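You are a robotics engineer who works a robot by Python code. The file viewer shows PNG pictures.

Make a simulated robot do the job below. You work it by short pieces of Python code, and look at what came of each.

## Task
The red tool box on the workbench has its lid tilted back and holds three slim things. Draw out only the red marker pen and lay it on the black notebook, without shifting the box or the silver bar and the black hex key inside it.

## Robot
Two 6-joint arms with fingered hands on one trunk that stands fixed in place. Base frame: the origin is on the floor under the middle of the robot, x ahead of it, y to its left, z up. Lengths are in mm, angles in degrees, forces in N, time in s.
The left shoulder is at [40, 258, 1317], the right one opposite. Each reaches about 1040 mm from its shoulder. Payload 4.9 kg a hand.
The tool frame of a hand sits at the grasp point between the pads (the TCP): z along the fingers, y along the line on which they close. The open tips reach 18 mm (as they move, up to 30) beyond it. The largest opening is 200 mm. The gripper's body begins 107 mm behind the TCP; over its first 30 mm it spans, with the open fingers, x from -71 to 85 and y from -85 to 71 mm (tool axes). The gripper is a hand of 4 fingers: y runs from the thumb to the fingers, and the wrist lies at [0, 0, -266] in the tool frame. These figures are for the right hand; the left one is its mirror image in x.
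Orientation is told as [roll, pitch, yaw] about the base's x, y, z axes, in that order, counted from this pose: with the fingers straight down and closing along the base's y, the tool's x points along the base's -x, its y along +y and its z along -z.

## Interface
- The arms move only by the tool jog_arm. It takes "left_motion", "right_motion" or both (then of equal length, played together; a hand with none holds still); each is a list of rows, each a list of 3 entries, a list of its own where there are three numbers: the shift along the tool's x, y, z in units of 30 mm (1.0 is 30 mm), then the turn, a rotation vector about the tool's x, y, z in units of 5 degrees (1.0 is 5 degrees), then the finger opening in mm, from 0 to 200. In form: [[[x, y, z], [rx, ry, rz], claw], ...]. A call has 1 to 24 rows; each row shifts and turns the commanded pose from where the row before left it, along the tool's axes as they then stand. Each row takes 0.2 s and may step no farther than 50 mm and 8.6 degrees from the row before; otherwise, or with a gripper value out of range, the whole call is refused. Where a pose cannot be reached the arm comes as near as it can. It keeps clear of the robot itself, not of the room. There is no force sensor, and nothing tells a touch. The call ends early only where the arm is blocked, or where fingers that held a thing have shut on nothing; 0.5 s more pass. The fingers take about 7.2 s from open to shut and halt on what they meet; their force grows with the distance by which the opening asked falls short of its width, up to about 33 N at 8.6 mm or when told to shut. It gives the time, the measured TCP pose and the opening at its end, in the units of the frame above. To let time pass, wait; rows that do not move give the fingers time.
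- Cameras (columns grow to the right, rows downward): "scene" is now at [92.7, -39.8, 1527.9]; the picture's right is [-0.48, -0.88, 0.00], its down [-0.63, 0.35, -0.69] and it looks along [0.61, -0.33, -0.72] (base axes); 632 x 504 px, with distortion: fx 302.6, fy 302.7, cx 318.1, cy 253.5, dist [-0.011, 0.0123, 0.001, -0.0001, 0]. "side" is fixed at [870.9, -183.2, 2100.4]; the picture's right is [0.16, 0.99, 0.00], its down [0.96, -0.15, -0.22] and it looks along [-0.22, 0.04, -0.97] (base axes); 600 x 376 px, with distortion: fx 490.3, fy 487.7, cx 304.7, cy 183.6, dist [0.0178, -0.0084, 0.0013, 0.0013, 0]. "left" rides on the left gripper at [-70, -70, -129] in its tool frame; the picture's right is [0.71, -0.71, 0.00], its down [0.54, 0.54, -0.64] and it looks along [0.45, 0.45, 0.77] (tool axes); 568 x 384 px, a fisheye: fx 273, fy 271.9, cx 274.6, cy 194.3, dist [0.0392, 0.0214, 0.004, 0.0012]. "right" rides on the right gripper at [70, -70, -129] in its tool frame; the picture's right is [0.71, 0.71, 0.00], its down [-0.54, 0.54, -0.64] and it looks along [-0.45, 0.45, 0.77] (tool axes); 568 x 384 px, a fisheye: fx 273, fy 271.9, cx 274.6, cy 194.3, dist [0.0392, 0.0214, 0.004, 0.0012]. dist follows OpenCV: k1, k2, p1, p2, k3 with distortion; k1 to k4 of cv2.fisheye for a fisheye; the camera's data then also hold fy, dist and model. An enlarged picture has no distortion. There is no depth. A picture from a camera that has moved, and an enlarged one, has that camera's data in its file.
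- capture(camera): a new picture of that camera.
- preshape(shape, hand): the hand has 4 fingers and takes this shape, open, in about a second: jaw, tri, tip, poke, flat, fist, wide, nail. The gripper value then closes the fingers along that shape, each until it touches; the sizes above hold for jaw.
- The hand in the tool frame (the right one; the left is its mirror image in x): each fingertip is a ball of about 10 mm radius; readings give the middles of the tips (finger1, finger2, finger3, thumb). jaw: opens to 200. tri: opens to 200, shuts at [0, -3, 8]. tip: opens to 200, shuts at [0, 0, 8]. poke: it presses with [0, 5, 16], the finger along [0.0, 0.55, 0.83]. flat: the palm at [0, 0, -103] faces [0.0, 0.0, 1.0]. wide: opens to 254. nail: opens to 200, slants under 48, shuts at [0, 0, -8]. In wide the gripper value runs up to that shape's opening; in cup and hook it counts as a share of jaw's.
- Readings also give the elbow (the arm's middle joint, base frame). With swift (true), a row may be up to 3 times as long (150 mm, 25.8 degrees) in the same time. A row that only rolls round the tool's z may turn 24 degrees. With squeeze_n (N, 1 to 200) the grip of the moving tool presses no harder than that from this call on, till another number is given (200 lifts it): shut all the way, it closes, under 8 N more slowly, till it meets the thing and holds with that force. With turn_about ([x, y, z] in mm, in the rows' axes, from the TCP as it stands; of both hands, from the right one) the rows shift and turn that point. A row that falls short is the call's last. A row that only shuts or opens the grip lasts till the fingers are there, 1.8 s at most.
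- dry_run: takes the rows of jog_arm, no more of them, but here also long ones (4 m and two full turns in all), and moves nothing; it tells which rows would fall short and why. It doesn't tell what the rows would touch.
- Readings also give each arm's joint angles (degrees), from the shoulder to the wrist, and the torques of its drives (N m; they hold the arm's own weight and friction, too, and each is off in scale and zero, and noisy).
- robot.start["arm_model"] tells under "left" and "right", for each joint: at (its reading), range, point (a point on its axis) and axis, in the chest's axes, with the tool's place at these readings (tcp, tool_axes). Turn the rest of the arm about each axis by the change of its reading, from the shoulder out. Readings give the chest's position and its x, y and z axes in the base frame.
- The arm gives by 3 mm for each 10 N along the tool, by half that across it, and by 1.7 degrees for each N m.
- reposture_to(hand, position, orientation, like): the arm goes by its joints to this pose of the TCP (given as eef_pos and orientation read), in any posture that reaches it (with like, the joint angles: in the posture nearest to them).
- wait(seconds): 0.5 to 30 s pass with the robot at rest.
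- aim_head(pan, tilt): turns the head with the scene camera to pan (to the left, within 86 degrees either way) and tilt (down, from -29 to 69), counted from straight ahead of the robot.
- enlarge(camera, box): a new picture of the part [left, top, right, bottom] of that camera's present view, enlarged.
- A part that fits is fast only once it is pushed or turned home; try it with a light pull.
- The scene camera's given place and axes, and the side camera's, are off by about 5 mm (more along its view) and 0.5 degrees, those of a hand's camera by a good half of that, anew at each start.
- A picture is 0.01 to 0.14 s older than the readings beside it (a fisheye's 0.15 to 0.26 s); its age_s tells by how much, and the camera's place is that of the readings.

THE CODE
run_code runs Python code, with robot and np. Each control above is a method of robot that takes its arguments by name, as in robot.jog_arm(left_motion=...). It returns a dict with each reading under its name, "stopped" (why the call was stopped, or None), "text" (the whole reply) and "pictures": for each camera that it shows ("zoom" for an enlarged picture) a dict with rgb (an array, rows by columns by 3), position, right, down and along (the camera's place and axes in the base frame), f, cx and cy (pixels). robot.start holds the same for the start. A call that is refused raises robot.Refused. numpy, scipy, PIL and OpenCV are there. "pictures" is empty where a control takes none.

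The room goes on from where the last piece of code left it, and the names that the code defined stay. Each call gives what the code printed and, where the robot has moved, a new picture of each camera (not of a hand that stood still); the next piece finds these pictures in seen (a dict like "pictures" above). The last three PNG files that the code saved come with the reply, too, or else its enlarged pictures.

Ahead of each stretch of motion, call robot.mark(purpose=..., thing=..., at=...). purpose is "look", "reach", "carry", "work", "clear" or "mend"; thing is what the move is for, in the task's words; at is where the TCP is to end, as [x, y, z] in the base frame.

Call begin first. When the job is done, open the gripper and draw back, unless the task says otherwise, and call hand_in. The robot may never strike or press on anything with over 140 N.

Request:
begin()

```text
The code runs in /workdir/runs/start0.
time_s: 0.0
left_eef_pos: [444.3, 404.0, 1122.8]
left_orientation: [-0.1, 0.0, 0.0]
left_finger_gap: 199.8
left_shape: jaw
left_fingertips: [[-109.7, -0.2, 8.4], [0.0, 110.2, 7.3], [109.9, -0.1, 7.7], [-0.7, -109.5, 7.8]]
left_joint angles: [-8.0, 130.9, 0.0, 121.2, 143.5, -74.2, 136.8]
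left_joint torques: [15.03, 10.49, -1.28, -7.45, 0.11, -0.05, 0.03]
left_elbow: [106.3, 539.3, 1558.1]
right_eef_pos: [487.1, -554.2, 1123.2]
right_orientation: [0.0, 0.1, -27.3]
right_finger_gap: 200.0
right_shape: jaw
right_fingertips: [[108.6, 0.1, 7.9], [-0.8, 109.1, 7.4], [-108.8, 0.1, 7.7], [0.2, -109.8, 8.3]]
right_joint angles: [-9.1, 115.7, 0.0, 101.2, -93.3, 90.9, 100.9]
right_joint torques: [16.38, 28.63, -0.27, -4.64, 0.24, -0.1, -0.1]
right_elbow: [97.9, -594.3, 1468.6]
chest position: [-1.0, -0.0, 1316.4]
chest axes: [[1.0, 0.0, 0.0], [0.0, 1.0, 0.0], [0.0, 0.0, 1.0]]
head pan, tilt: [-28.7, 46.1]
at 0 s; pictures: scene, right, left, side
```

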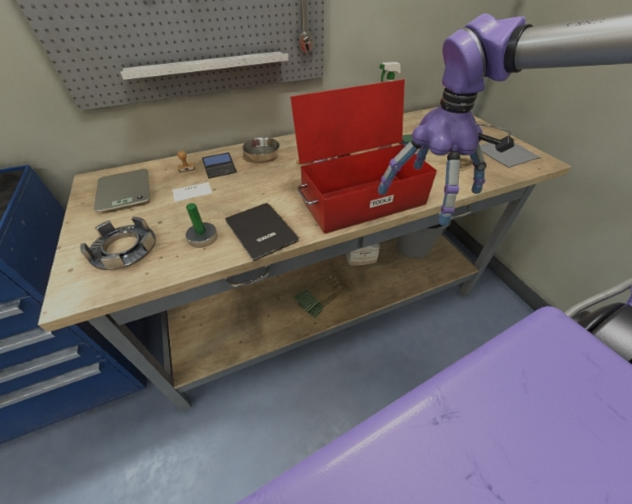

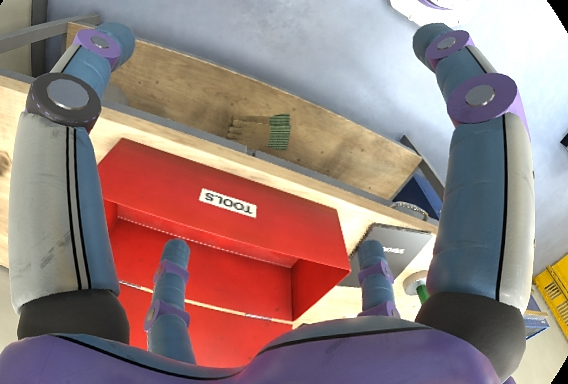

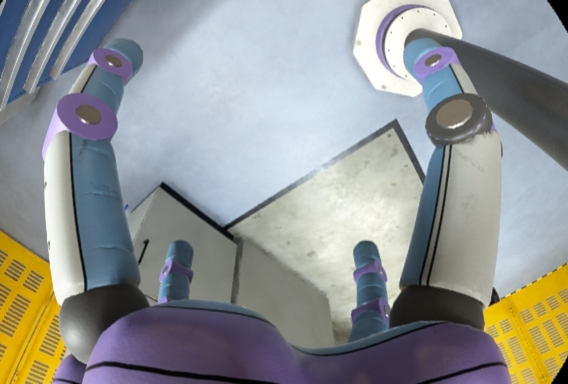

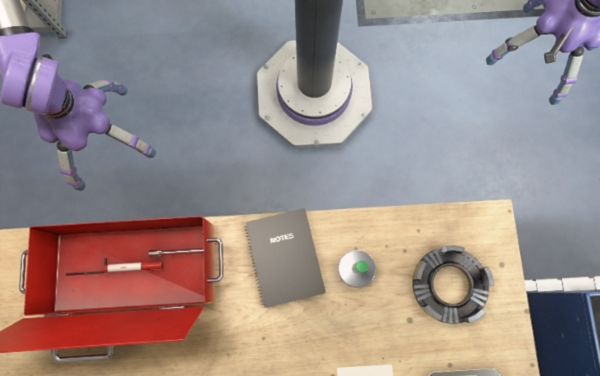

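```python
import json
from PIL import Image
print({k:v for k,v in robot.start.items() if k not in('pictures','text')})
for c,p in robot.start['pictures'].items():
    print(c,{k:v for k,v in p.items() if k!='rgb'})
z1=robot.enlarge(camera='side',box=[0,200,240,370])
z2=robot.enlarge(camera='side',box=[55,225,215,305])
z3=robot.enlarge(camera='scene',box=[210,70,460,270])
for z in (z1,z2,z3):
    print({k:v for k,v in z['pictures']['zoom'].items() if k!='rgb'}, z['pictures']['zoom']['rgb'].shape)
```

```text
{'stopped': None, 'time_s': 0.0, 'left_eef_pos': [444.3, 404.0, 1122.8], 'left_orientation': [-0.1, 0.0, 0.0], 'left_finger_gap': 199.8, 'left_shape': 'jaw', 'left_fingertips': [[-109.7, -0.2, 8.4], [0.0, 110.2, 7.3], [109.9, -0.1, 7.7], [-0.7, -109.5, 7.8]], 'left_joint angles': [-8.0, 130.9, 0.0, 121.2, 143.5, -74.2, 136.8], 'left_joint torques': [15.03, 10.49, -1.28, -7.45, 0.11, -0.05, 0.03], 'left_elbow': [106.3, 539.3, 1558.1], 'right_eef_pos': [487.1, -554.2, 1123.2], 'right_orientation': [0.0, 0.1, -27.3], 'right_finger_gap': 200.0, 'right_shape': 'jaw', 'right_fingertips': [[108.6, 0.1, 7.9], [-0.8, 109.1, 7.4], [-108.8, 0.1, 7.7], [0.2, -109.8, 8.3]], 'right_joint angles': [-9.1, 115.7, 0.0, 101.2, -93.3, 90.9, 100.9], 'right_joint torques': [16.38, 28.63, -0.27, -4.64, 0.24, -0.1, -0.1], 'right_elbow': [97.9, -594.3, 1468.6], 'chest position': [-1.0, -0.0, 1316.4], 'chest axes': [[1.0, 0.0, 0.0], [0.0, 1.0, 0.0], [0.0, 0.0, 1.0]], 'head pan, tilt': [-28.7, 46.1], 'arm_model': {'left': {'at': [-8.0, 130.87, 0.0, 121.21, 143.48, -74.16, 136.79], 'range': [[-66.0, 170.0], [-23.0, 147.0], [0.0, 0.0], [2.0, 144.0], [-164.0, 164.0], [-164.0, 164.0], [-172.0, 172.0]], 'point': [[40.0, 181.6, 0.0], [40.0, 258.1, 0.0], [50.2, 342.8, 72.5], [106.4, 540.3, 237.2], [227.6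, 511.6, 195.1], [444.0, 405.6, 72.1], [444.0, 405.6, 17.1]], 'axis': [[0.0, -1.0, 0.0], [0.9903, 0.0, -0.1393], [0.0, 0.0, 0.0], [-0.1053, 0.6543, -0.7489], [-0.7997, 0.3919, 0.4549], [-0.6313, -0.5926, 0.5002], [0.0, 0.0, 1.0]], 'slides': [False, False, False, False, False, False, False], 'tcp': [444.0, 405.6, -193.7], 'tool_axes': [[-1.0, 0.0003, 0.0], [0.0003, 1.0, 0.0], [0.0, 0.0, -1.0]]}, 'right': {'at': [-9.15, 115.68, 0.0, 101.17, -93.31, 90.86, 100.88], 'range': [[-66.0, 170.0], [-23.0, 147.0], [0.0, 0.0], [2.0, 144.0], [-164.0, 164.0], [-164.0, 164.0], [-172.0, 172.0]], 'point': [[40.0, -181.7, 0.0], [40.0, -258.1, 0.0], [47.7, -359.0, 47.9], [98.1, -594.4, 154.4], [228.1, -601.2, 136.8], [486.6, -554.0, 72.1], [486.6, -554.0, 17.1]], 'axis': [[0.0, -1.0, 0.0], [-0.9873, 0.0, 0.159], [0.0, 0.0, 0.0], [0.1433, 0.4333, 0.8898], [0.9552, 0.1746, -0.2388], [0.2469, 0.83, -0.5001], [0.0, 0.0, -1.0]], 'slides': [False, False, False, False, False, False, False], 'tcp': [486.6, -553.9, -193.6], 'tool_axes': [[-0.8875, 0.4609, 0.0], [0.4609, 0.8875, 0.0], [0.0, 0.0, -1.0]]}}}
scene {'position': array([  92.7,  -39.8, 1527.9]), 'right': array([-0.48  , -0.8773,  0.    ]), 'down': array([-0.6324,  0.346 , -0.693 ]), 'along': array([ 0.608 , -0.3326, -0.7209]), 'f': 302.6, 'cx': 318.1, 'cy': 253.5, 'fy': 302.7, 'dist': array([-0.011 ,  0.0123,  0.001 , -0.0001,  0.    ]), 'model': 'radial', 'age_s': 0.124}
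right {'position': array([ 392.5, -584.2, 1251.9]), 'right': array([-0.3017,  0.9534, -0.001 ]), 'down': array([0.7299, 0.2316, 0.6431]), 'along': array([ 0.6133,  0.1933, -0.7658]), 'f': 273.0, 'cx': 274.6, 'cy': 194.3, 'fy': 271.9, 'dist': array([0.0392, 0.0214, 0.004 , 0.0012]), 'model': 'fisheye', 'age_s': 0.256}
left {'position': array([ 512.7,  334.8, 1252.8]), 'right': array([-0.7077, -0.7065, -0.0009]), 'down': array([-0.5411,  0.5413,  0.6435]), 'along': array([-0.4541,  0.4559, -0.7654]), 'f': 273.0, 'cx': 274.6, 'cy': 194.3, 'fy': 271.9, 'dist': array([0.0392, 0.0214, 0.004 , 0.0012]), 'model': 'fisheye', 'age_s': 0.24}
side {'position': array([ 870.9, -183.2, 2100.4]), 'right': array([0.1581, 0.9874, 0.    ]), 'down': array([ 0.9622, -0.1541, -0.2245]), 'along': array([-0.2217,  0.0355, -0.9745]), 'f': 490.3, 'cx': 304.7, 'cy': 183.6, 'fy': 487.7, 'dist': array([ 0.0178, -0.0084,  0.0013,  0.0013,  0.    ]), 'model': 'radial', 'age_s': 0.111}
{'position': array([ 870.9, -183.2, 2100.4]), 'right': array([0.1581, 0.9874, 0.    ]), 'down': array([ 0.9622, -0.1541, -0.2245]), 'along': array([-0.2217,  0.0355, -0.9745]), 'f': 1082.9, 'cx': 683.6, 'cy': -35.8, 'age_s': 0.111} (377, 600, 3)
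{'position': array([ 870.9, -183.2, 2100.4]), 'right': array([0.1581, 0.9874, 0.    ]), 'down': array([ 0.9622, -0.1541, -0.2245]), 'along': array([-0.2217,  0.0355, -0.9745]), 'f': 1843.6, 'cx': 936.8, 'cy': -118.4, 'age_s': 0.111} (377, 600, 3)
{'position': array([  92.7,  -39.8, 1527.9]), 'right': array([-0.48  , -0.8773,  0.    ]), 'down': array([-0.6324,  0.346 , -0.693 ]), 'along': array([ 0.608 , -0.3326, -0.7209]), 'f': 760.2, 'cx': 273.3, 'cy': 462.9, 'age_s': 0.124} (504, 632, 3)
at 0 s; pictures: 002_zoom.png, 003_zoom.png, 004_zoom.png
```

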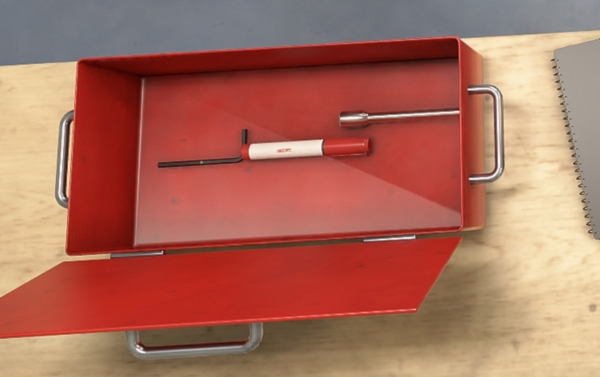

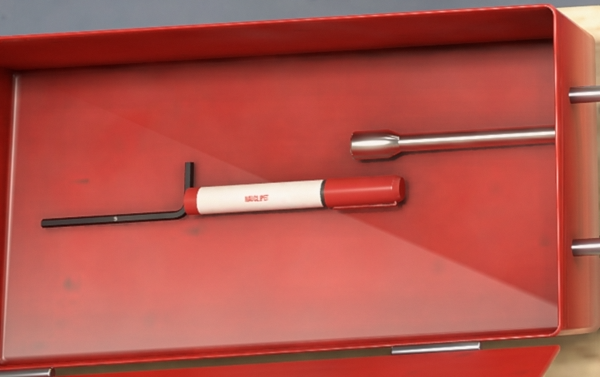

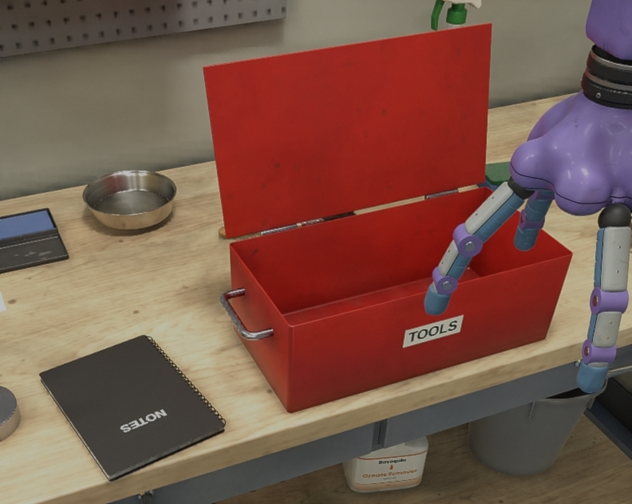

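```python
import cv2
from scipy.spatial.transform import Rotation as Rot
np.set_printoptions(precision=1,suppress=True)
def ray(p,u,v):
    K=np.array([[p['f'],0,p['cx']],[0,p.get('fy',p['f']),p['cy']],[0,0,1.]])
    pt=np.array([[[u,v]]],float)
    if p.get('model')=='fisheye': n=cv2.fisheye.undistortPoints(pt,K,np.array(p['dist'],float))[0,0]
    elif 'dist' in p: n=cv2.undistortPoints(pt,K,np.array(p['dist'],float))[0,0]
    else: n=np.array([(u-p['cx'])/p['f'],(v-p['cy'])/p.get('fy',p['f'])])
    d=n[0]*np.array(p['right'])+n[1]*np.array(p['down'])+np.array(p['along'])
    return np.array(p['position'],float),d/np.linalg.norm(d)
def proj(p,P):
    P=np.atleast_2d(P)-np.array(p['position'])
    c=np.stack([P@p['right'],P@p['down'],P@p['along']],1)
    K=np.array([[p['f'],0,p['cx']],[0,p.get('fy',p['f']),p['cy']],[0,0,1.]])
    if p.get('model')=='fisheye': return cv2.fisheye.projectPoints(c[None],np.zeros(3),np.zeros(3),K,np.array(p['dist'],float))[0][0]
    return cv2.projectPoints(c,np.zeros(3),np.zeros(3),K,np.array(p.get('dist',np.zeros(5)),float))[0][:,0]
def tri(*rs):
    A=np.zeros((3,3));b=np.zeros(3)
    for o,d in rs:
        M=np.eye(3)-np.outer(d,d);A+=M;b+=M@o
    P=np.linalg.solve(A,b)
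    return P,[float(round(np.linalg.norm(np.cross(P-o,d)),1)) for o,d in rs]
def onz(r,z):
    o,d=r;return o+d*(z-o[2])/d[2]
Z1,Z2,Z3=[z['pictures']['zoom'] for z in (z1,z2,z3)]
S=robot.start['pictures']
pairs={'rim_near_left':((459,38),(288,325)),'rim_near_right':((77,60),(572,254)),'rim_far_left':((464,229),(230,244)),'lid_top_left':((416,311),(204,68)),'bot_near_left':((483,57),(289,413))}
for k,(a,b) in pairs.items(): print(k,tri(ray(Z1,*a),ray(Z3,*b)))
z4=robot.enlarge(camera='side',box=[215,195,385,315]);Z4=z4['pictures']['zoom']
z5=robot.enlarge(camera='scene',box=[215,185,325,273]);Z5=z5['pictures']['zoom']
z6=robot.enlarge(camera='side',box=[90,235,190,298]);Z6=z6['pictures']['zoom']
```

```text
rim_near_left (array([ 669.9, -374.1, 1046.3]), [0.6, 0.6])
rim_near_right (array([ 632.9, -745.5, 1044.9]), [1.7, 1.7])
rim_far_left (array([ 851.4, -392.6, 1044.1]), [1.8, 1.8])
lid_top_left (array([ 910.2, -399.4, 1226.9]), [0.9, 0.9])
bot_near_left (array([ 670. , -375.4,  918.5]), [1.3, 1.3])
at 0 s; pictures: 005_zoom.png, 006_zoom.png, 007_zoom.png
```

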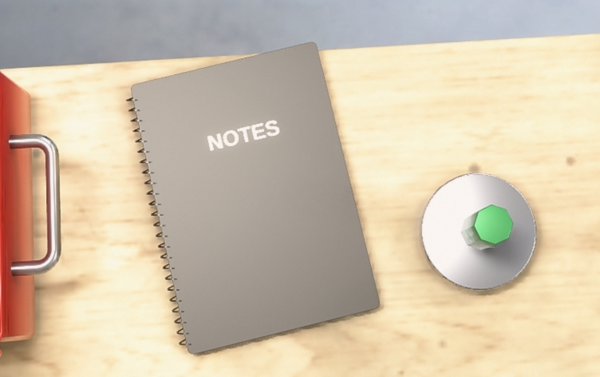

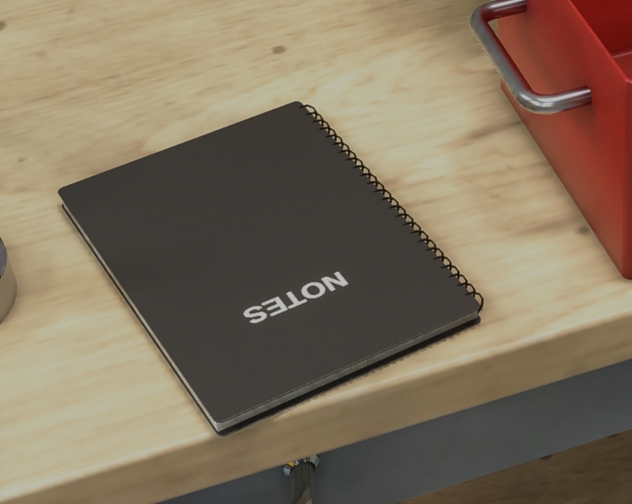

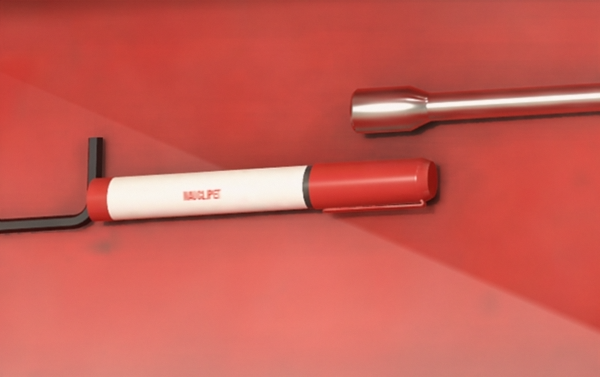

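```python
nb={'a':((131,84),(481,310)),'b':((316,41),(218,424)),'c':((381,307),(57,189)),'d':((189,354),(299,100))}
NB=[]
for k,(a,b) in nb.items():
    r=tri(ray(Z4,*a),ray(Z5,*b));print(k,r);NB.append(r[0])
NB=np.array(NB);print(NB.mean(0))
for k,uv,z in [('m_tail',(92,200),929),('m_cap',(434,182),929),('m_ring',(307,187),929),('m_e1',(200,171),929),('m_e2',(202,215),929),('bar_end',(355,111),929),('bar_r',(600,98),926),('hex_short',(95,138),922),('hex_bend',(90,218),922),('hex_long',(0,226),922)]:
    print(k,onz(ray(Z6,*uv),z))
for k,uv,z in [('rimFR',(66,254),1045),('rimNR',(77,60),1045),('rimNL',(459,38),1045),('rimFL',(464,229),1045),('floorFR',(134,247),920),('floorNR',(142,77),920),('lidTL',(416,311),1227),('lidT',(0,338),1227)]:
    print(k,onz(ray(Z1,*uv),z))
z7=robot.enlarge(camera='side',box=[60,245,130,289]);Z7=z7['pictures']['zoom']
```

```text
a (array([ 675.5, -295.2,  928.7]), [0.0, 0.0])
b (array([ 664.7, -150.5,  929.1]), [1.2, 1.2])
c (array([ 871. , -134.5,  929.2]), [1.3, 1.3])
d (array([ 882. , -279.9,  929.5]), [0.6, 0.6])
[ 773.3 -215.   929.1]
m_tail [ 733.3 -637.1  929. ]
m_cap [ 747.7 -502.7  929. ]
m_ring [ 741.7 -552.6  929. ]
m_e1 [ 728.7 -594.   929. ]
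m_e2 [ 746.  -594.5  929. ]
bar_end [ 714.8 -531.2  929. ]
bar_r [ 724.7 -434.9  926. ]
hex_short [ 708.2 -636.9  922. ]
hex_bend [ 739.4 -641.   922. ]
hex_long [ 736.9 -676.6  922. ]
rimFR [ 815.4 -763.5 1045. ]
rimNR [ 631.9 -747.  1045. ]
rimNL [ 669.5 -374.9 1045. ]
rimFL [ 852.  -390.7 1045. ]
floorFR [ 813.  -761.2  920. ]
floorNR [ 633.7 -744.4  920. ]
lidTL [ 910.4 -398.4 1227. ]
lidT [ 879.7 -715.4 1227. ]
at 0 s; pictures: 008_zoom.png
```

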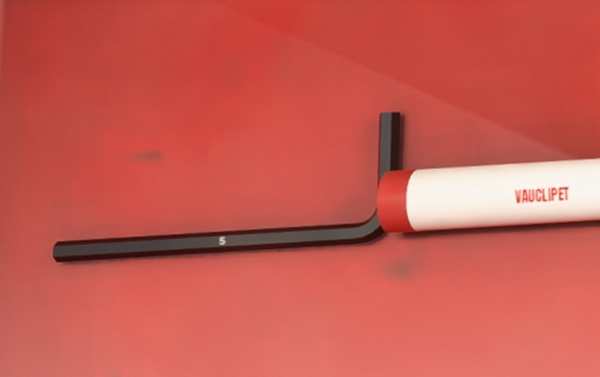

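```python
R0=np.diag([-1.,1,-1])
def Rof(o): return Rot.from_euler('xyz',o,degrees=True).as_matrix()@R0
def oof(R): return Rot.from_matrix(R@R0.T).as_euler('xyz',degrees=True)
def rows_from(p,R,wps):
    rows=[];p=np.array(p,float)
    for q,Q,g in wps:
        q=np.array(q,float)
        rows.append([(R.T@(q-p)/30).tolist(),(Rot.from_matrix(R.T@Q).as_rotvec(degrees=True)/5).tolist(),float(g)])
        p,R=q,Q
    return rows
st=robot.start
p0=np.array(st['right_eef_pos']);Rr=Rof(st['right_orientation'])
for yaw in(-96.1,83.9):
    w=[([620,-560,1140],Rof([0,0,(yaw-27)/2]),100),([740,-570,1120],Rof([0,0,yaw]),30),([740,-570,925],Rof([0,0,yaw]),30),([740,-570,1100],Rof([0,0,yaw]),30),([740,-330,1100],Rof([0,0,yaw*.7]),30),([773,-215,1080],Rof([0,0,4.3]),30),([773,-215,935],Rof([0,0,4.3]),30)]
    for n in (3,7):
        r=robot.dry_run(right_motion=rows_from(p0,Rr,w[:n]));print(yaw,r['text']);print()
am=st['arm_model']['right']
def fk(q,pts=False):
    T=np.eye(4);P=[]
    for i in range(7):
        a=np.array(am['axis'][i]);c=np.array(am['point'][i])
        P.append(T[:3,:3]@c+T[:3,3]+st['chest position'])
        if np.linalg.norm(a)<.5: continue
        M=np.eye(4);M[:3,:3]=Rot.from_rotvec(a/np.linalg.norm(a)*np.radians(q[i]-am['at'][i])).as_matrix();M[:3,3]=c-M[:3,:3]@c
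        T=T@M
    p=T[:3,:3]@am['tcp']+T[:3,3]+st['chest position'];R=T[:3,:3]@np.array(am['tool_axes']).T
    return (p,R,np.array(P)) if pts else (p,R)
from scipy.optimize import least_squares
def ik(p,R,q0):
    def f(q):
        a,B=fk(q);return np.r_[a-p,Rot.from_matrix(B.T@R).as_rotvec()*300,q[2]]
    s=least_squares(f,q0);return s.x,s.cost
for yaw in(-96.1,83.9):
    w=[([620,-560,1140],Rof([0,0,(yaw-27)/2]),100),([740,-570,1120],Rof([0,0,yaw]),30),([740,-570,925],Rof([0,0,yaw]),30),([740,-570,1100],Rof([0,0,yaw]),30),([740,-330,1100],Rof([0,0,yaw*.7]),30),([773,-215,1080],Rof([0,0,4.3]),30),([773,-215,935],Rof([0,0,4.3]),30)]
    q=np.array(am['at'])
    for a,B,g in w:
        q,c=ik(np.array(a,float),B,q);print(yaw,a,q,round(c,2))
```

```text
-96.1 right hand would fall short: row 2, 3 (row 2: joint 2 at its end (1 is at the shoulder); short by 100.0 mm and 28.0 degrees; another posture of the arm reaches the last pose)
right fingertips at the last pose, as now bent (base frame): [[752.0, -462.0, 917.0], [848.0, -582.0, 918.0], [728.0, -679.0, 918.0], [630.0, -559.0, 917.0]]

-96.1 right hand would fall short: row 2, 3, 4, 5, 6, 7 (row 2: joint 2 at its end (1 is at the shoulder); short by 100.0 mm and 28.0 degrees; another posture of the arm reaches the last pose)
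right fingertips at the last pose, as now bent (base frame): [[665.0, -224.0, 927.0], [766.0, -107.0, 927.0], [882.0, -208.0, 927.0], [782.0, -325.0, 927.0]]

83.9 right hand would fall short: row 2, 3 (row 2: joint 2 at its end (1 is at the shoulder); short by 101.0 mm and 46.0 degrees; no clear posture reaches the last pose from here; it does with the tool turned by [-2.0, -15.0, 0.0] degrees about the base axes)
right fingertips at the last pose, as now bent (base frame): [[728.0, -679.0, 918.0], [631.0, -559.0, 917.0], [752.0, -462.0, 917.0], [849.0, -583.0, 918.0]]

83.9 right hand would fall short: row 2, 3, 4, 5, 6, 7 (row 2: joint 2 at its end (1 is at the shoulder); short by 101.0 mm and 46.0 degrees; another posture of the arm reaches the last pose)
right fingertips at the last pose, as now bent (base frame): [[665.0, -224.0, 927.0], [766.0, -107.0, 927.0], [882.0, -208.0, 927.0], [782.0, -325.0, 927.0]]

-96.1 [620, -560, 1140] [-38.1 144.8   0.   72.5 -51.9  78.9 118.3] 0.0
-96.1 [740, -570, 1120] [-72.7 155.7   0.   20.5 -39.2 103.  131.2] 0.0
-96.1 [740, -570, 925] [-94.7 156.3  -0.    9.7 -24.7  90.1 135.3] 3.82
-96.1 [740, -570, 1100] [-73.1 155.5  -0.   22.7 -37.5  99.5 132.9] 0.0
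-96.1 [740, -330, 1100] [-55.9 173.3  -0.   57.9 -26.2  78.  131.3] 0.0
-96.1 [773, -215, 1080] [-64.1 183.7  -0.   45.7 -22.2  83.2  64.5] 0.0
-96.1 [773, -215, 935] [-77.5 183.6   0.   41.4 -19.   71.8  68.8] 0.0
83.9 [620, -560, 1140] [-38.1 144.9   0.   72.4 -51.9  78.9  28.3] 0.0
83.9 [740, -570, 1120] [-72.9 155.7   0.   20.3 -39.2 103.1 -48.9] 0.0
83.9 [740, -570, 925] [-94.7 156.3  -0.    9.7 -24.7  90.1 -44.7] 4.11
83.9 [740, -570, 1100] [-87.7 156.1   0.   -3.1 -40.1 117.  -57.1] 0.0
83.9 [740, -330, 1100] [-106.   173.8    0.   -38.4  -58.1  147.7  -33.9] 0.0
83.9 [773, -215, 1080] [-101.3  183.5    0.   -26.3  -49.5  132.7   40.1] 0.0
83.9 [773, -215, 935] [-110.3  183.4    0.   -22.   -37.7  111.9   52.3] 0.0
at 0 s; pictures: scene, side
```

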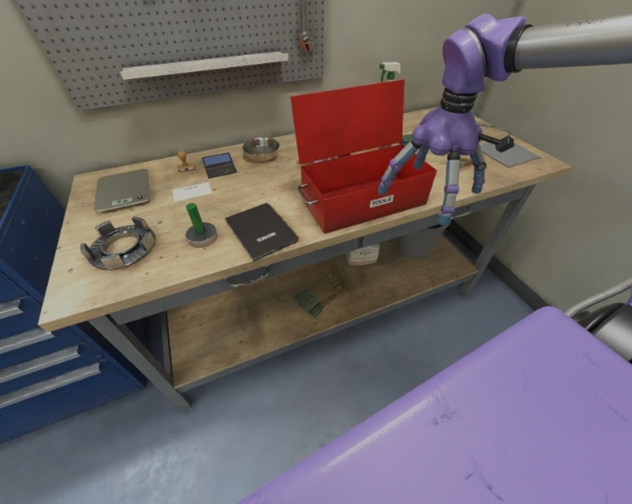

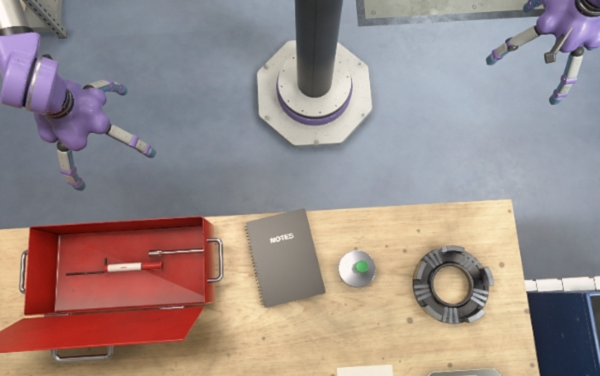

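```python
rng=np.array(am['range']);lo=rng[:,0].copy();hi=rng[:,1].copy();lo[2]=-1e-3;hi[2]=1e-3
def ikb(p,R,q0):
    def f(q):
        a,B=fk(q);return np.r_[a-p,Rot.from_matrix(B.T@R).as_rotvec()*300]
    s=least_squares(f,np.clip(q0,lo+1e-6,hi-1e-6),bounds=(lo,hi),max_nfev=80);return s.x,s.cost
rs=np.random.RandomState(0)
def allik(p,R,n=25,th=50):
    out=[]
    for i in range(n):
        q,c=ikb(np.array(p,float),R,rs.uniform(lo,hi))
        if c<th and not any(np.abs(q-o).max()<4 for o,_ in out): out.append((q,c))
    return out
for p,o in [(p0,[0,0,-27.3]),([740,-570,925],[0,0,-96.1]),([740,-570,1090],[0,0,-96.1]),([773,-215,935],[0,0,-20])]:
    print(p,o)
    for q,c in allik(p,Rof(o)): print('   ',q,round(c,2),'elbow',fk(q,True)[2][3])
```

```text
[ 487.1 -554.2 1123.2] [0, 0, -27.3]
    [-10.4 117.4   0.  100.5 -91.1  89.5 100.5] 1.77 elbow [ 102.3 -589.5 1479.1]
    [ -7.  112.8   0.  102.1 138.5 -92.8 -23.6] 16.09 elbow [  89.2 -602.1 1455.9]
[740, -570, 925] [0, 0, -96.1]
    [ 65.7  24.2  -0.   25.2 152.8 112.  127.7] 33.8 elbow [ 362.6 -411.  1206. ]
[740, -570, 1090] [0, 0, -96.1]
    [ 77.7  24.7   0.   27.4 135.4 134.2 113.5] 3.7 elbow [ 377.1 -414.3 1276.3]
    [  80.3   24.5   -0.    22.7   51.7 -130.9   30.5] 0.09 elbow [ 379.3 -412.8 1291.8]
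    [  75.7   25.     0.    31.    57.8 -136.6   35.2] 16.57 elbow [ 374.8 -415.8 1264.5]
    [ 84.1  24.2  -0.   16.1 137.5 126.4 117.7] 6.04 elbow [ 381.1 -410.8 1314.1]
[773, -215, 935] [0, 0, -20]
    [  60.3   -3.5    0.    40.    42.2 -125.3  -23.2] 2.12 elbow [ 378.9 -235.  1160.6]
    [ 60.9  -3.6  -0.   39.  134.2 124.9  69. ] 6.11 elbow [ 380.5 -234.6 1164.2]
    [  56.1   -3.6    0.    47.9   44.5 -129.3  -20.9] 48.82 elbow [ 366.5 -234.5 1136.2]
at 0 s; pictures: none, as the robot has not moved
```

```python
idx=[0,1,3,4,5,6]
def full(x):
    q=np.zeros(7);q[idx]=x;return q
def ikb(p,R,q0):
    def f(x):
        a,B=fk(full(x));return np.r_[a-p,Rot.from_matrix(B.T@R).as_rotvec()*300]
    s=least_squares(f,np.array(q0)[idx],method='lm',max_nfev=400);q=full(s.x);q=(q+180)%360-180
    return q,s.cost
def allik(p,R,n=30,th=1):
    out=[]
    for i in range(n):
        q,c=ikb(np.array(p,float),R,rs.uniform(lo,hi))
        if c<th and (q>=lo-3).all() and (q<=hi+3).all() and not any(np.abs(q-o).max()<4 for o,_ in out): out.append((q,c))
    return out
qs=np.array(am['at'])
for p,o in [(p0,[0,0,-27.3]),([600,-560,1140],[0,0,-96.1]),([680,-565,1130],[0,0,-96.1]),([740,-570,1110],[0,0,-96.1]),([740,-570,925],[0,0,-96.1]),([773,-215,935],[0,0,-20])]:
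    print(p,o)
    for q,c in allik(p,Rof(o)):
        print('   ',q,round(c,2),'elbow',fk(q,True)[2][3])
        if p[2]>1100 and q[1]<90:
            for t in (.2,.4,.6,.8):
                a,B=fk(qs+(q-qs)*t);print('         ',t,a,oof(B))
```

```text
[ 487.1 -554.2 1123.2] [0, 0, -27.3]
    [ -9.6 116.3   0.  100.9 -92.5  90.3 100.7] 0.0 elbow [  99.  -592.6 1473.9]
    [ -9.6 116.3   0.  100.9 140.9 -90.3 -26. ] 0.0 elbow [  98.9 -592.7 1473.8]
[600, -560, 1140] [0, 0, -96.1]
    [-34.2 142.2   0.   77.3 -55.7  78.1 155.5] 0.0 elbow [ 231.9 -486.8 1541.8]
[680, -565, 1130] [0, 0, -96.1]
[740, -570, 1110] [0, 0, -96.1]
    [  82.5   24.4    0.    21.8   52.  -132.7   31.5] 0.0 elbow [ 380.2 -412.3 1304.7]
          0.2 [ 683.7 -624.1 1331.9] [ 56.7 -41.9 -49.9]
          0.4 [ 666.7 -878.7 1505.7] [ 115.   -29.3 -123.4]
          0.6 [  604.9 -1054.8  1341.9] [  90.3   -4.1 -155.1]
          0.8 [ 682.3 -892.4 1108.7] [  38.4   -8.2 -146.8]
    [ 82.5  24.4   0.   21.8 134.4 132.7 113.9] 0.0 elbow [ 380.2 -412.3 1304.6]
          0.2 [ 522.9 -457.2 1340.9] [ 64.9  27.8 -29.3]
          0.4 [ 428.5 -613.9 1604.8] [139.3  12.2  16. ]
          0.6 [ 317.5 -904.6 1518. ] [177.1 -48.   31.3]
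          0.8 [ 472.8 -928.7 1198.2] [ -21.   -62.  -103.5]
[740, -570, 925] [0, 0, -96.1]
[773, -215, 935] [0, 0, -20]
    [  59.6   -3.6    0.    41.5   42.7 -126.2  -22.7] 0.0 elbow [ 376.8 -234.9 1156.3]
    [ 59.6  -3.6   0.   41.5 133.6 126.2  68.1] 0.0 elbow [ 376.8 -234.9 1156.2]
at 0 s; pictures: none, as the robot has not moved
```

```python
ang=-6.1
Xp=np.array([np.cos(np.radians(ang)),np.sin(np.radians(ang)),0]);Yp=np.array([-Xp[1],Xp[0],0])
def Rg(yaw,lx,ly=0):
    # lx: wrist leans toward the robot, ly: wrist leans toward +y
    return Rot.from_rotvec(-Yp*lx,degrees=True).as_matrix()@Rot.from_rotvec(-Xp*ly,degrees=True).as_matrix()@Rof([0,0,yaw])
for yaw in (-96.1,83.9):
  for lx,ly in ((0,0),(2,0),(4,0),(0,8),(3,6)):
    R=Rg(yaw,lx,ly);P=np.array([741,-566,925.])
    r=robot.dry_run(right_motion=rows_from(p0,Rr,[(P,R,30)]))
    print(yaw,lx,ly,'wrist',P-266*R[:,2],r['text'].split('\n')[0].split('degrees;',1)[-1])
    for q,c in allik(P,R,n=20): print('     ',q,round(c,2))
print({k:v for k,v in r.items() if k not in ('text','pictures')})
```

```text
-96.1 0 0 wrist [ 741. -566. 1191.]  another posture of the arm reaches the last pose)
-96.1 2 0 wrist [ 731.8 -565.  1190.8]  another posture of the arm reaches the last pose)
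      [ 66.3  24.1   0.   23.7 154.7 109.4 128.8] 0.0
      [  66.4   24.1    0.    23.7   45.2 -109.4   19.4] 0.0
-96.1 4 0 wrist [ 722.5 -564.  1190.4]  another posture of the arm reaches the last pose)
      [  61.5   24.8    0.    31.8   49.1 -111.8   21.6] 0.0
      [ 61.5  24.8   0.   31.9 156.2 111.9 128.7] 0.0
-96.1 0 8 wrist [ 744.9 -529.2 1188.4]  another posture of the arm reaches the last pose)
      [  65.9   21.3    0.    25.    36.3 -110.2   22.3] 0.0
      [ 65.9  21.3   0.   25.  145.1 110.2 131.1] 0.0
-96.1 3 6 wrist [ 730.2 -536.9 1189.2]  another posture of the arm reaches the last pose)
      [  60.5   22.8    0.    34.3   42.8 -112.8   24. ] 0.0
      [ 60.5  22.8   0.   34.3 148.9 112.8 130.1] 0.0
83.9 0 0 wrist [ 741. -566. 1191.]  another posture of the arm reaches the last pose)
83.9 2 0 wrist [ 731.8 -565.  1190.8]  another posture of the arm reaches the last pose)
      [ 66.4  24.1   0.   23.5 154.7 109.3 -51.1] 0.0
83.9 4 0 wrist [ 722.5 -564.  1190.4]  another posture of the arm reaches the last pose)
      [  61.6   24.8    0.    31.7   49.  -111.8 -158.4] 0.0
      [ 61.6  24.8   0.   31.8 156.2 111.8 -51.3] 0.0
83.9 0 8 wrist [ 744.9 -529.2 1188.4]  another posture of the arm reaches the last pose)
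      [  66.    21.2    0.    24.8   36.3 -110.1 -157.7] 0.0
      [ 66.   21.2   0.   24.8 145.1 110.1 -48.9] 0.0
83.9 3 6 wrist [ 730.2 -536.9 1189.2]  another posture of the arm reaches the last pose)
      [  60.5   22.8    0.    34.2   42.8 -112.7 -156. ] 0.0
      [ 60.5  22.8   0.   34.2 148.9 112.8 -49.9] 0.0
{'stopped': None, 'right hand would fall short': 'row 1 (row 1: joint 2 at its end (1 is at the shoulder); short by 139.0 mm and 48.0 degrees; another posture of the arm reaches the last pose)', 'right fingertips at the last pose, as now bent (base frame)': [[729.0, -675.0, 929.0], [633.0, -556.0, 912.0], [754.0, -460.0, 906.0], [850.0, -579.0, 923.0]]}
at 0 s; pictures: scene, side
```

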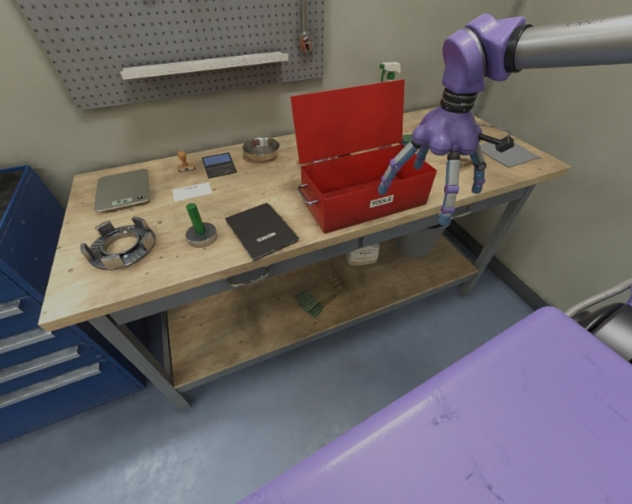

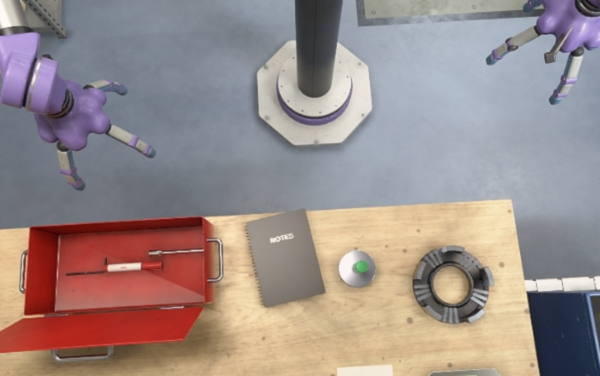

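```python
za=robot.enlarge(camera='side',box=[470,0,600,110]);ZA=za['pictures']['zoom']
zb=robot.enlarge(camera='side',box=[0,40,200,200]);ZB=zb['pictures']['zoom']
zc=robot.enlarge(camera='scene',box=[360,0,560,235]);ZC=zc['pictures']['zoom']
print(proj(ZA,S['left']['position']),proj(ZC,S['right']['position']),ZA['f'],ZC['f'])
```

```text
[[367.  203.9]] [[395.7 329. ]] 1674.8 646.8
at 0 s; pictures: 025_zoom.png, 026_zoom.png, 027_zoom.png
```

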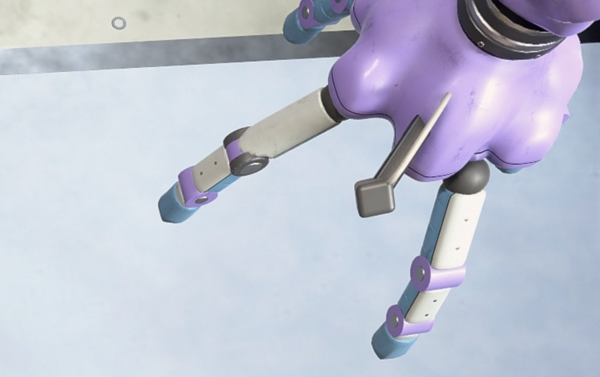

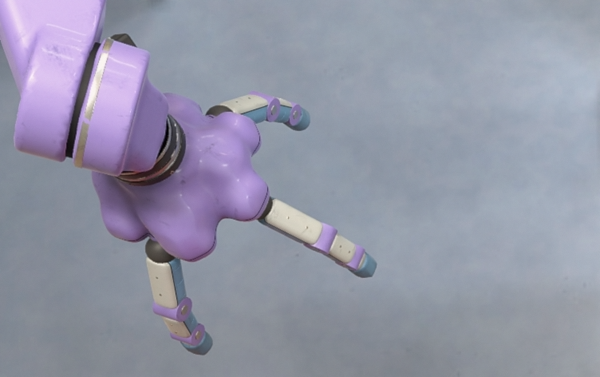

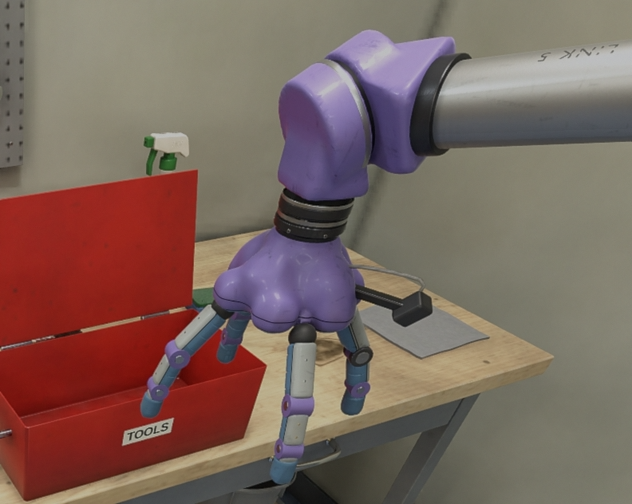

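```python
from scipy.optimize import minimize
BC=np.array([742.2,-569,0]) # box centre
ba=np.radians(-5.7);BX=np.array([np.cos(ba),np.sin(ba),0]);BY=np.array([-BX[1],BX[0],0])
def boxdist(P):
    u=(P-BC)@BX;v=(P-BC)@BY;z=P[:,2]
    d1=np.linalg.norm(np.stack([np.maximum(abs(u)-93,0),np.maximum(abs(v)-190,0),np.maximum(z-1046,0)],1),axis=1)
    a=np.array([93,1045.]);b=np.array([152,1227.]);w=np.stack([u,z],1)
    t=np.clip((w-a)@(b-a)/((b-a)@(b-a)),0,1);d2=np.hypot(np.linalg.norm(w-a-t[:,None]*(b-a),axis=1),np.maximum(abs(v)-190,0))
    d3=np.hypot(np.maximum(-115-u,0),np.maximum(z-919,0))
    return np.minimum(np.minimum(d1,d2),d3)
HP=np.array([[110,0,8],[-110,0,8],[0,110,8],[0,-110,8],[146,0,-10],[-146,0,-10],[75,-75,-130]],float)
def evalpath(qa,qb,n=13):
    Ps=[];Rs=[];cl=1e9
    for t in np.linspace(0,1,n):
        a,B=fk(qa+(qb-qa)*t);Ps.append(a);Rs.append(B);cl=min(cl,boxdist(a+HP@B.T).min()-10)
    Ps=np.array(Ps);d=Ps[-1]-Ps[0];t=np.clip((Ps-Ps[0])@d/(d@d+1e-9),0,1)
    dev=np.linalg.norm(Ps-Ps[0]-t[:,None]*d,axis=1).max()
    sink=min(Ps[0,2],Ps[-1,2])-Ps[:,2].min()
    L=np.linalg.norm(np.diff(Ps,axis=0),axis=1).sum()
    A=sum(np.degrees(Rot.from_matrix(Rs[i].T@Rs[i+1]).magnitude()) for i in range(n-1))
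    return dict(dev=dev,sink=sink,L=L,A=A,cl=cl,P=Ps,R=Rs)
res={}
for name,yaw,seed in (('a',83.9,[80,24,0,25,135,130,-60]),('b',83.9,[80,24,0,25,52,-130,-150]),('c',-96.1,[80,24,0,25,52,-130,30])):
    Pp=np.array([735,-568,1090.]);Rp=Rg(yaw,3);qp,_=ikb(Pp,Rp,seed)
    def cost(x):
        q=full(x);e=evalpath(qs,q,9);e2=evalpath(q,qp,5)
        return e['L']+e2['L']+1.5*(e['A']+e2['A'])+20*max(e['dev']-170,0)+20*max(e['sink']-20,0)+20*max(60-e['cl'],0)+20*max(20-e2['cl'],0)+20*max(q[1]-70,0)+20*max(30-q[5]*np.sign(qp[5]),0)+20*np.maximum(np.maximum(lo+6-q,q-hi+6),0)[idx].sum()
    best=None
    for x0 in (qp[idx],(qp*.8+qs*.2)[idx],np.array([40,40,90,qp[4],qp[5]*.6,qp[6]])):
        s=minimize(cost,x0,method='Nelder-Mead',options=dict(maxfev=500))
        if best is None or s.fun<best.fun: best=s
    q=full(best.x);e=evalpath(qs,q);res[name]=q
    print(name,qp,round(best.fun),q,{k:round(v) for k,v in e.items() if k not in 'PR'},e['P'][-1],e['R'][-1][:,2],{k:round(v) for k,v in evalpath(q,qp).items() if k not in 'PR'})
```

```text
a [ 71.4  25.9   0.   38.4 136.1 139.1 -68.5] 1933 [ 13.4  34.6   0.   35.5 -51.  157.9 -51.5] {'dev': 21, 'sink': 0, 'L': 151, 'A': 189, 'cl': 59} [ 466.  -594.3 1046.7] [0.2 0.3 0.9] {'dev': 206, 'sink': 36, 'L': 676, 'A': 217, 'cl': -10}
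b [  71.4   25.9    0.    38.4   62.7 -139.1 -141.9] 1894 [ 21.7  38.6   0.  118.8  34.8 -77.2 -61.1] {'dev': 129, 'sink': 4, 'L': 634, 'A': 197, 'cl': 59} [ 721.  -442.4 1245.5] [ 0.9 -0.2 -0.2] {'dev': 63, 'sink': 1, 'L': 282, 'A': 114, 'cl': -9}
c [  71.4   25.9    0.    38.5   62.8 -139.2   38.2] 1828 [ 21.8  45.3   0.  114.3  50.  -73.3  54.7] {'dev': 155, 'sink': 0, 'L': 663, 'A': 175, 'cl': 60} [ 729.8 -443.  1219.7] [ 0.9 -0.1 -0.3] {'dev': 66, 'sink': 2, 'L': 277, 'A': 76, 'cl': -9}
at 0 s; pictures: none, as the robot has not moved
```

```python
HP0=HP.copy();HP=HP0[[0,1,2,3,6]]
for pit in (50,65,80):
  for P in ([600,-500,1150],[650,-500,1150],[650,-540,1200],[650,-460,1200],[700,-540,1200],[690,-500,1240],[600,-540,1230]):
    R=Rg(83.9,pit);q,c=ikb(np.array(P,float),R,[20,40,0,115,40,-90,-80])
    e=evalpath(qs,q,21)
    print(pit,P,q,round(c,1),{k:round(v) for k,v in e.items() if k not in 'PR'})
```

```text
50 [600, -500, 1150] [   2.1   90.     0.   120.7   75.1  -67.2 -113.8] 515.5 {'dev': 197, 'sink': 1, 'L': 642, 'A': 215, 'cl': 61}
50 [650, -500, 1150] [   8.8   75.2    0.   116.1   73.4  -73.  -124. ] 0.0 {'dev': 203, 'sink': 1, 'L': 682, 'A': 226, 'cl': 40}
50 [650, -540, 1200] [   7.7   90.     0.   111.3   83.7  -63.1 -128.1] 3.6 {'dev': 193, 'sink': 0, 'L': 683, 'A': 220, 'cl': 76}
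50 [650, -460, 1200] [  23.    58.7    0.   118.7   76.6  -98.5 -120.6] 0.0 {'dev': 211, 'sink': 0, 'L': 758, 'A': 247, 'cl': 71}
50 [700, -540, 1200] [  29.    56.1    0.   103.3   75.9  -93.1 -135.9] 0.0 {'dev': 227, 'sink': 0, 'L': 824, 'A': 255, 'cl': 57}
50 [690, -500, 1240] [  34.9   50.8    0.   107.6   77.7 -106.2 -128.6] 0.0 {'dev': 223, 'sink': 0, 'L': 843, 'A': 263, 'cl': 80}
50 [600, -540, 1230] [  14.7   90.     0.   113.8   91.3  -76.3 -124.1] 636.4 {'dev': 200, 'sink': 0, 'L': 733, 'A': 230, 'cl': 78}
65 [600, -500, 1150] [ -7.9  90.    0.  125.9  41.  -58.9 -91.9] 1649.1 {'dev': 151, 'sink': 9, 'L': 524, 'A': 200, 'cl': 28}
65 [650, -500, 1150] [ -7.8  90.    0.  120.2  40.6 -47.9 -99. ] 195.7 {'dev': 149, 'sink': 8, 'L': 512, 'A': 197, 'cl': 14}
65 [650, -540, 1200] [   0.8   90.     0.   115.1   56.6  -50.1 -112.9] 646.8 {'dev': 164, 'sink': 2, 'L': 577, 'A': 206, 'cl': 46}
65 [650, -460, 1200] [  -0.4   90.     0.   125.1   49.5  -55.4 -100.7] 19.5 {'dev': 133, 'sink': 4, 'L': 542, 'A': 203, 'cl': 58}
65 [700, -540, 1200] [   8.1   76.     0.   110.6   59.2  -53.1 -128.3] 0.0 {'dev': 167, 'sink': 1, 'L': 619, 'A': 216, 'cl': 41}
65 [690, -500, 1240] [  16.    69.9    0.   115.7   62.1  -67.4 -125.8] 0.0 {'dev': 150, 'sink': 0, 'L': 652, 'A': 226, 'cl': 74}
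65 [600, -540, 1230] [   8.    90.     0.   119.6   66.2  -64.9 -110.6] 2670.4 {'dev': 164, 'sink': 0, 'L': 629, 'A': 215, 'cl': 75}
80 [600, -500, 1150] [-23.   90.    0.  126.6  -3.2 -58.8 -58.1] 1697.1 {'dev': 115, 'sink': 36, 'L': 418, 'A': 187, 'cl': -5}
80 [650, -500, 1150] [-19.2  90.    0.  121.   -2.9 -46.6 -63.9] 262.4 {'dev': 117, 'sink': 28, 'L': 406, 'A': 184, 'cl': -10}
80 [650, -540, 1200] [-11.4  90.    0.  117.5   8.8 -43.6 -75.4] 1183.8 {'dev': 141, 'sink': 13, 'L': 449, 'A': 189, 'cl': 26}
80 [650, -460, 1200] [-11.3  90.    0.  127.   11.8 -51.9 -73.8] 124.7 {'dev': 111, 'sink': 16, 'L': 449, 'A': 192, 'cl': 33}
80 [700, -540, 1200] [ -9.9  90.    0.  112.6   8.9 -33.6 -80.6] 18.9 {'dev': 141, 'sink': 11, 'L': 441, 'A': 187, 'cl': 33}
80 [690, -500, 1240] [ -4.4  90.    0.  118.9  20.6 -41.5 -86.9] 16.6 {'dev': 137, 'sink': 6, 'L': 476, 'A': 194, 'cl': 54}
80 [600, -540, 1230] [ -7.1  90.    0.  124.8  20.4 -58.6 -77.1] 4154.6 {'dev': 142, 'sink': 9, 'L': 497, 'A': 198, 'cl': 50}
at 0 s; pictures: none, as the robot has not moved
```

```python
PA=np.array([690,-475,1235.]);RA=Rg(83.9,64);qA,c=ikb(PA,RA,[20,40,0,115,40,-90,-80]);e=evalpath(qs,qA,11)
print(qA,c,{k:round(v) for k,v in e.items() if k not in 'PR'});print(e['P']);print(oof(RA))
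q=qA
for t in np.linspace(0,1,9):
    P=PA+(np.array([735,-568,1090.])-PA)*t;R=Rg(83.9,64-61*t);q,c=ikb(P,R,q);print(q,round(c,1),fk(q,True)[2][3])
```

```text
[  19.8   60.8    0.   117.4   61.2  -77.2 -126.4] 1.3987330302282068e-25 {'dev': 156, 'sink': 0, 'L': 670, 'A': 232, 'cl': 77}
[[ 485.6 -553.9 1122.8]
 [ 539.6 -481.8 1131.2]
 [ 592.6 -421.5 1174.5]
 [ 638.4 -388.3 1241. ]
 [ 673.4 -388.8 1311.5]
 [ 697.1 -418.1 1365.7]
 [ 711.2 -461.9 1389.2]
 [ 717.9 -501.5 1378.1]
 [ 717.7 -520.6 1339.3]
 [ 709.1 -511.1 1286.6]
 [ 690.  -475.  1235. ]]
[-64.    0.   83.9]
[  19.8   60.8    0.   117.4   61.2  -77.2 -126.4] 0.0 [ 131.4 -583.9 1156.3]
[  26.    54.1    0.   112.2   68.4  -90.3 -130.1] 0.0 [ 164.4 -560.3 1134. ]
[  31.9   48.1    0.   106.2   73.5 -103.1 -131.4] 0.0 [ 198.6 -535.8 1122.2]
[  37.6   42.9    0.    99.1   77.  -114.9 -131.3] 0.0 [ 231.8 -512.2 1120. ]
[  43.2   38.5    0.    91.1   79.4 -125.6 -130.6] 0.0 [ 262.9 -490.2 1125.8]
[  48.8   34.6    0.    81.9   80.3 -134.6 -130. ] 0.0 [ 291.6 -470.2 1138.8]
[  54.8   31.3    0.    71.    79.2 -141.2 -130.4] 0.0 [ 318.2 -452.2 1159.3]
[  61.7   28.5    0.    57.5   74.5 -143.9 -133.4] 0.0 [ 343.3 -436.  1189.8]
[  71.4   25.9    0.    38.4   62.7 -139.1 -141.9] 0.0 [ 367.6 -421.2 1240.7]
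at 0 s; pictures: none, as the robot has not moved
```

```python
def show(r):
    global last;last=r
    print('stopped',r['stopped'],'t',r.get('time_s'))
    for k in r:
        if k.startswith('right') : print(' ',k,r[k])
robot.mark(purpose='reach',thing='red marker pen',at=PA.tolist())
r=robot.reposture_to(hand='right',position=PA.tolist(),orientation=oof(RA).tolist(),like=qA.tolist());show(r)
```

```text
stopped None t 5.7
  right_eef_pos [689.9, -477.1, 1234.8]
  right_orientation [-64.3, 0.1, 83.9]
  right_finger_gap 200.0
  right_shape jaw
  right_fingertips [[108.6, 0.1, 7.9], [-0.8, 109.1, 7.4], [-108.8, 0.1, 7.7], [0.2, -109.8, 8.3]]
  right_joint angles [-9.9, 118.5, 0.0, 117.6, 44.5, -34.3, -82.6]
  right_joint torques [16.98, 24.68, -0.01, -3.91, -0.39, -0.16, -0.13]
  right_elbow [103.1, -584.4, 1486.4]
at 6 s; pictures: scene, right, side
```

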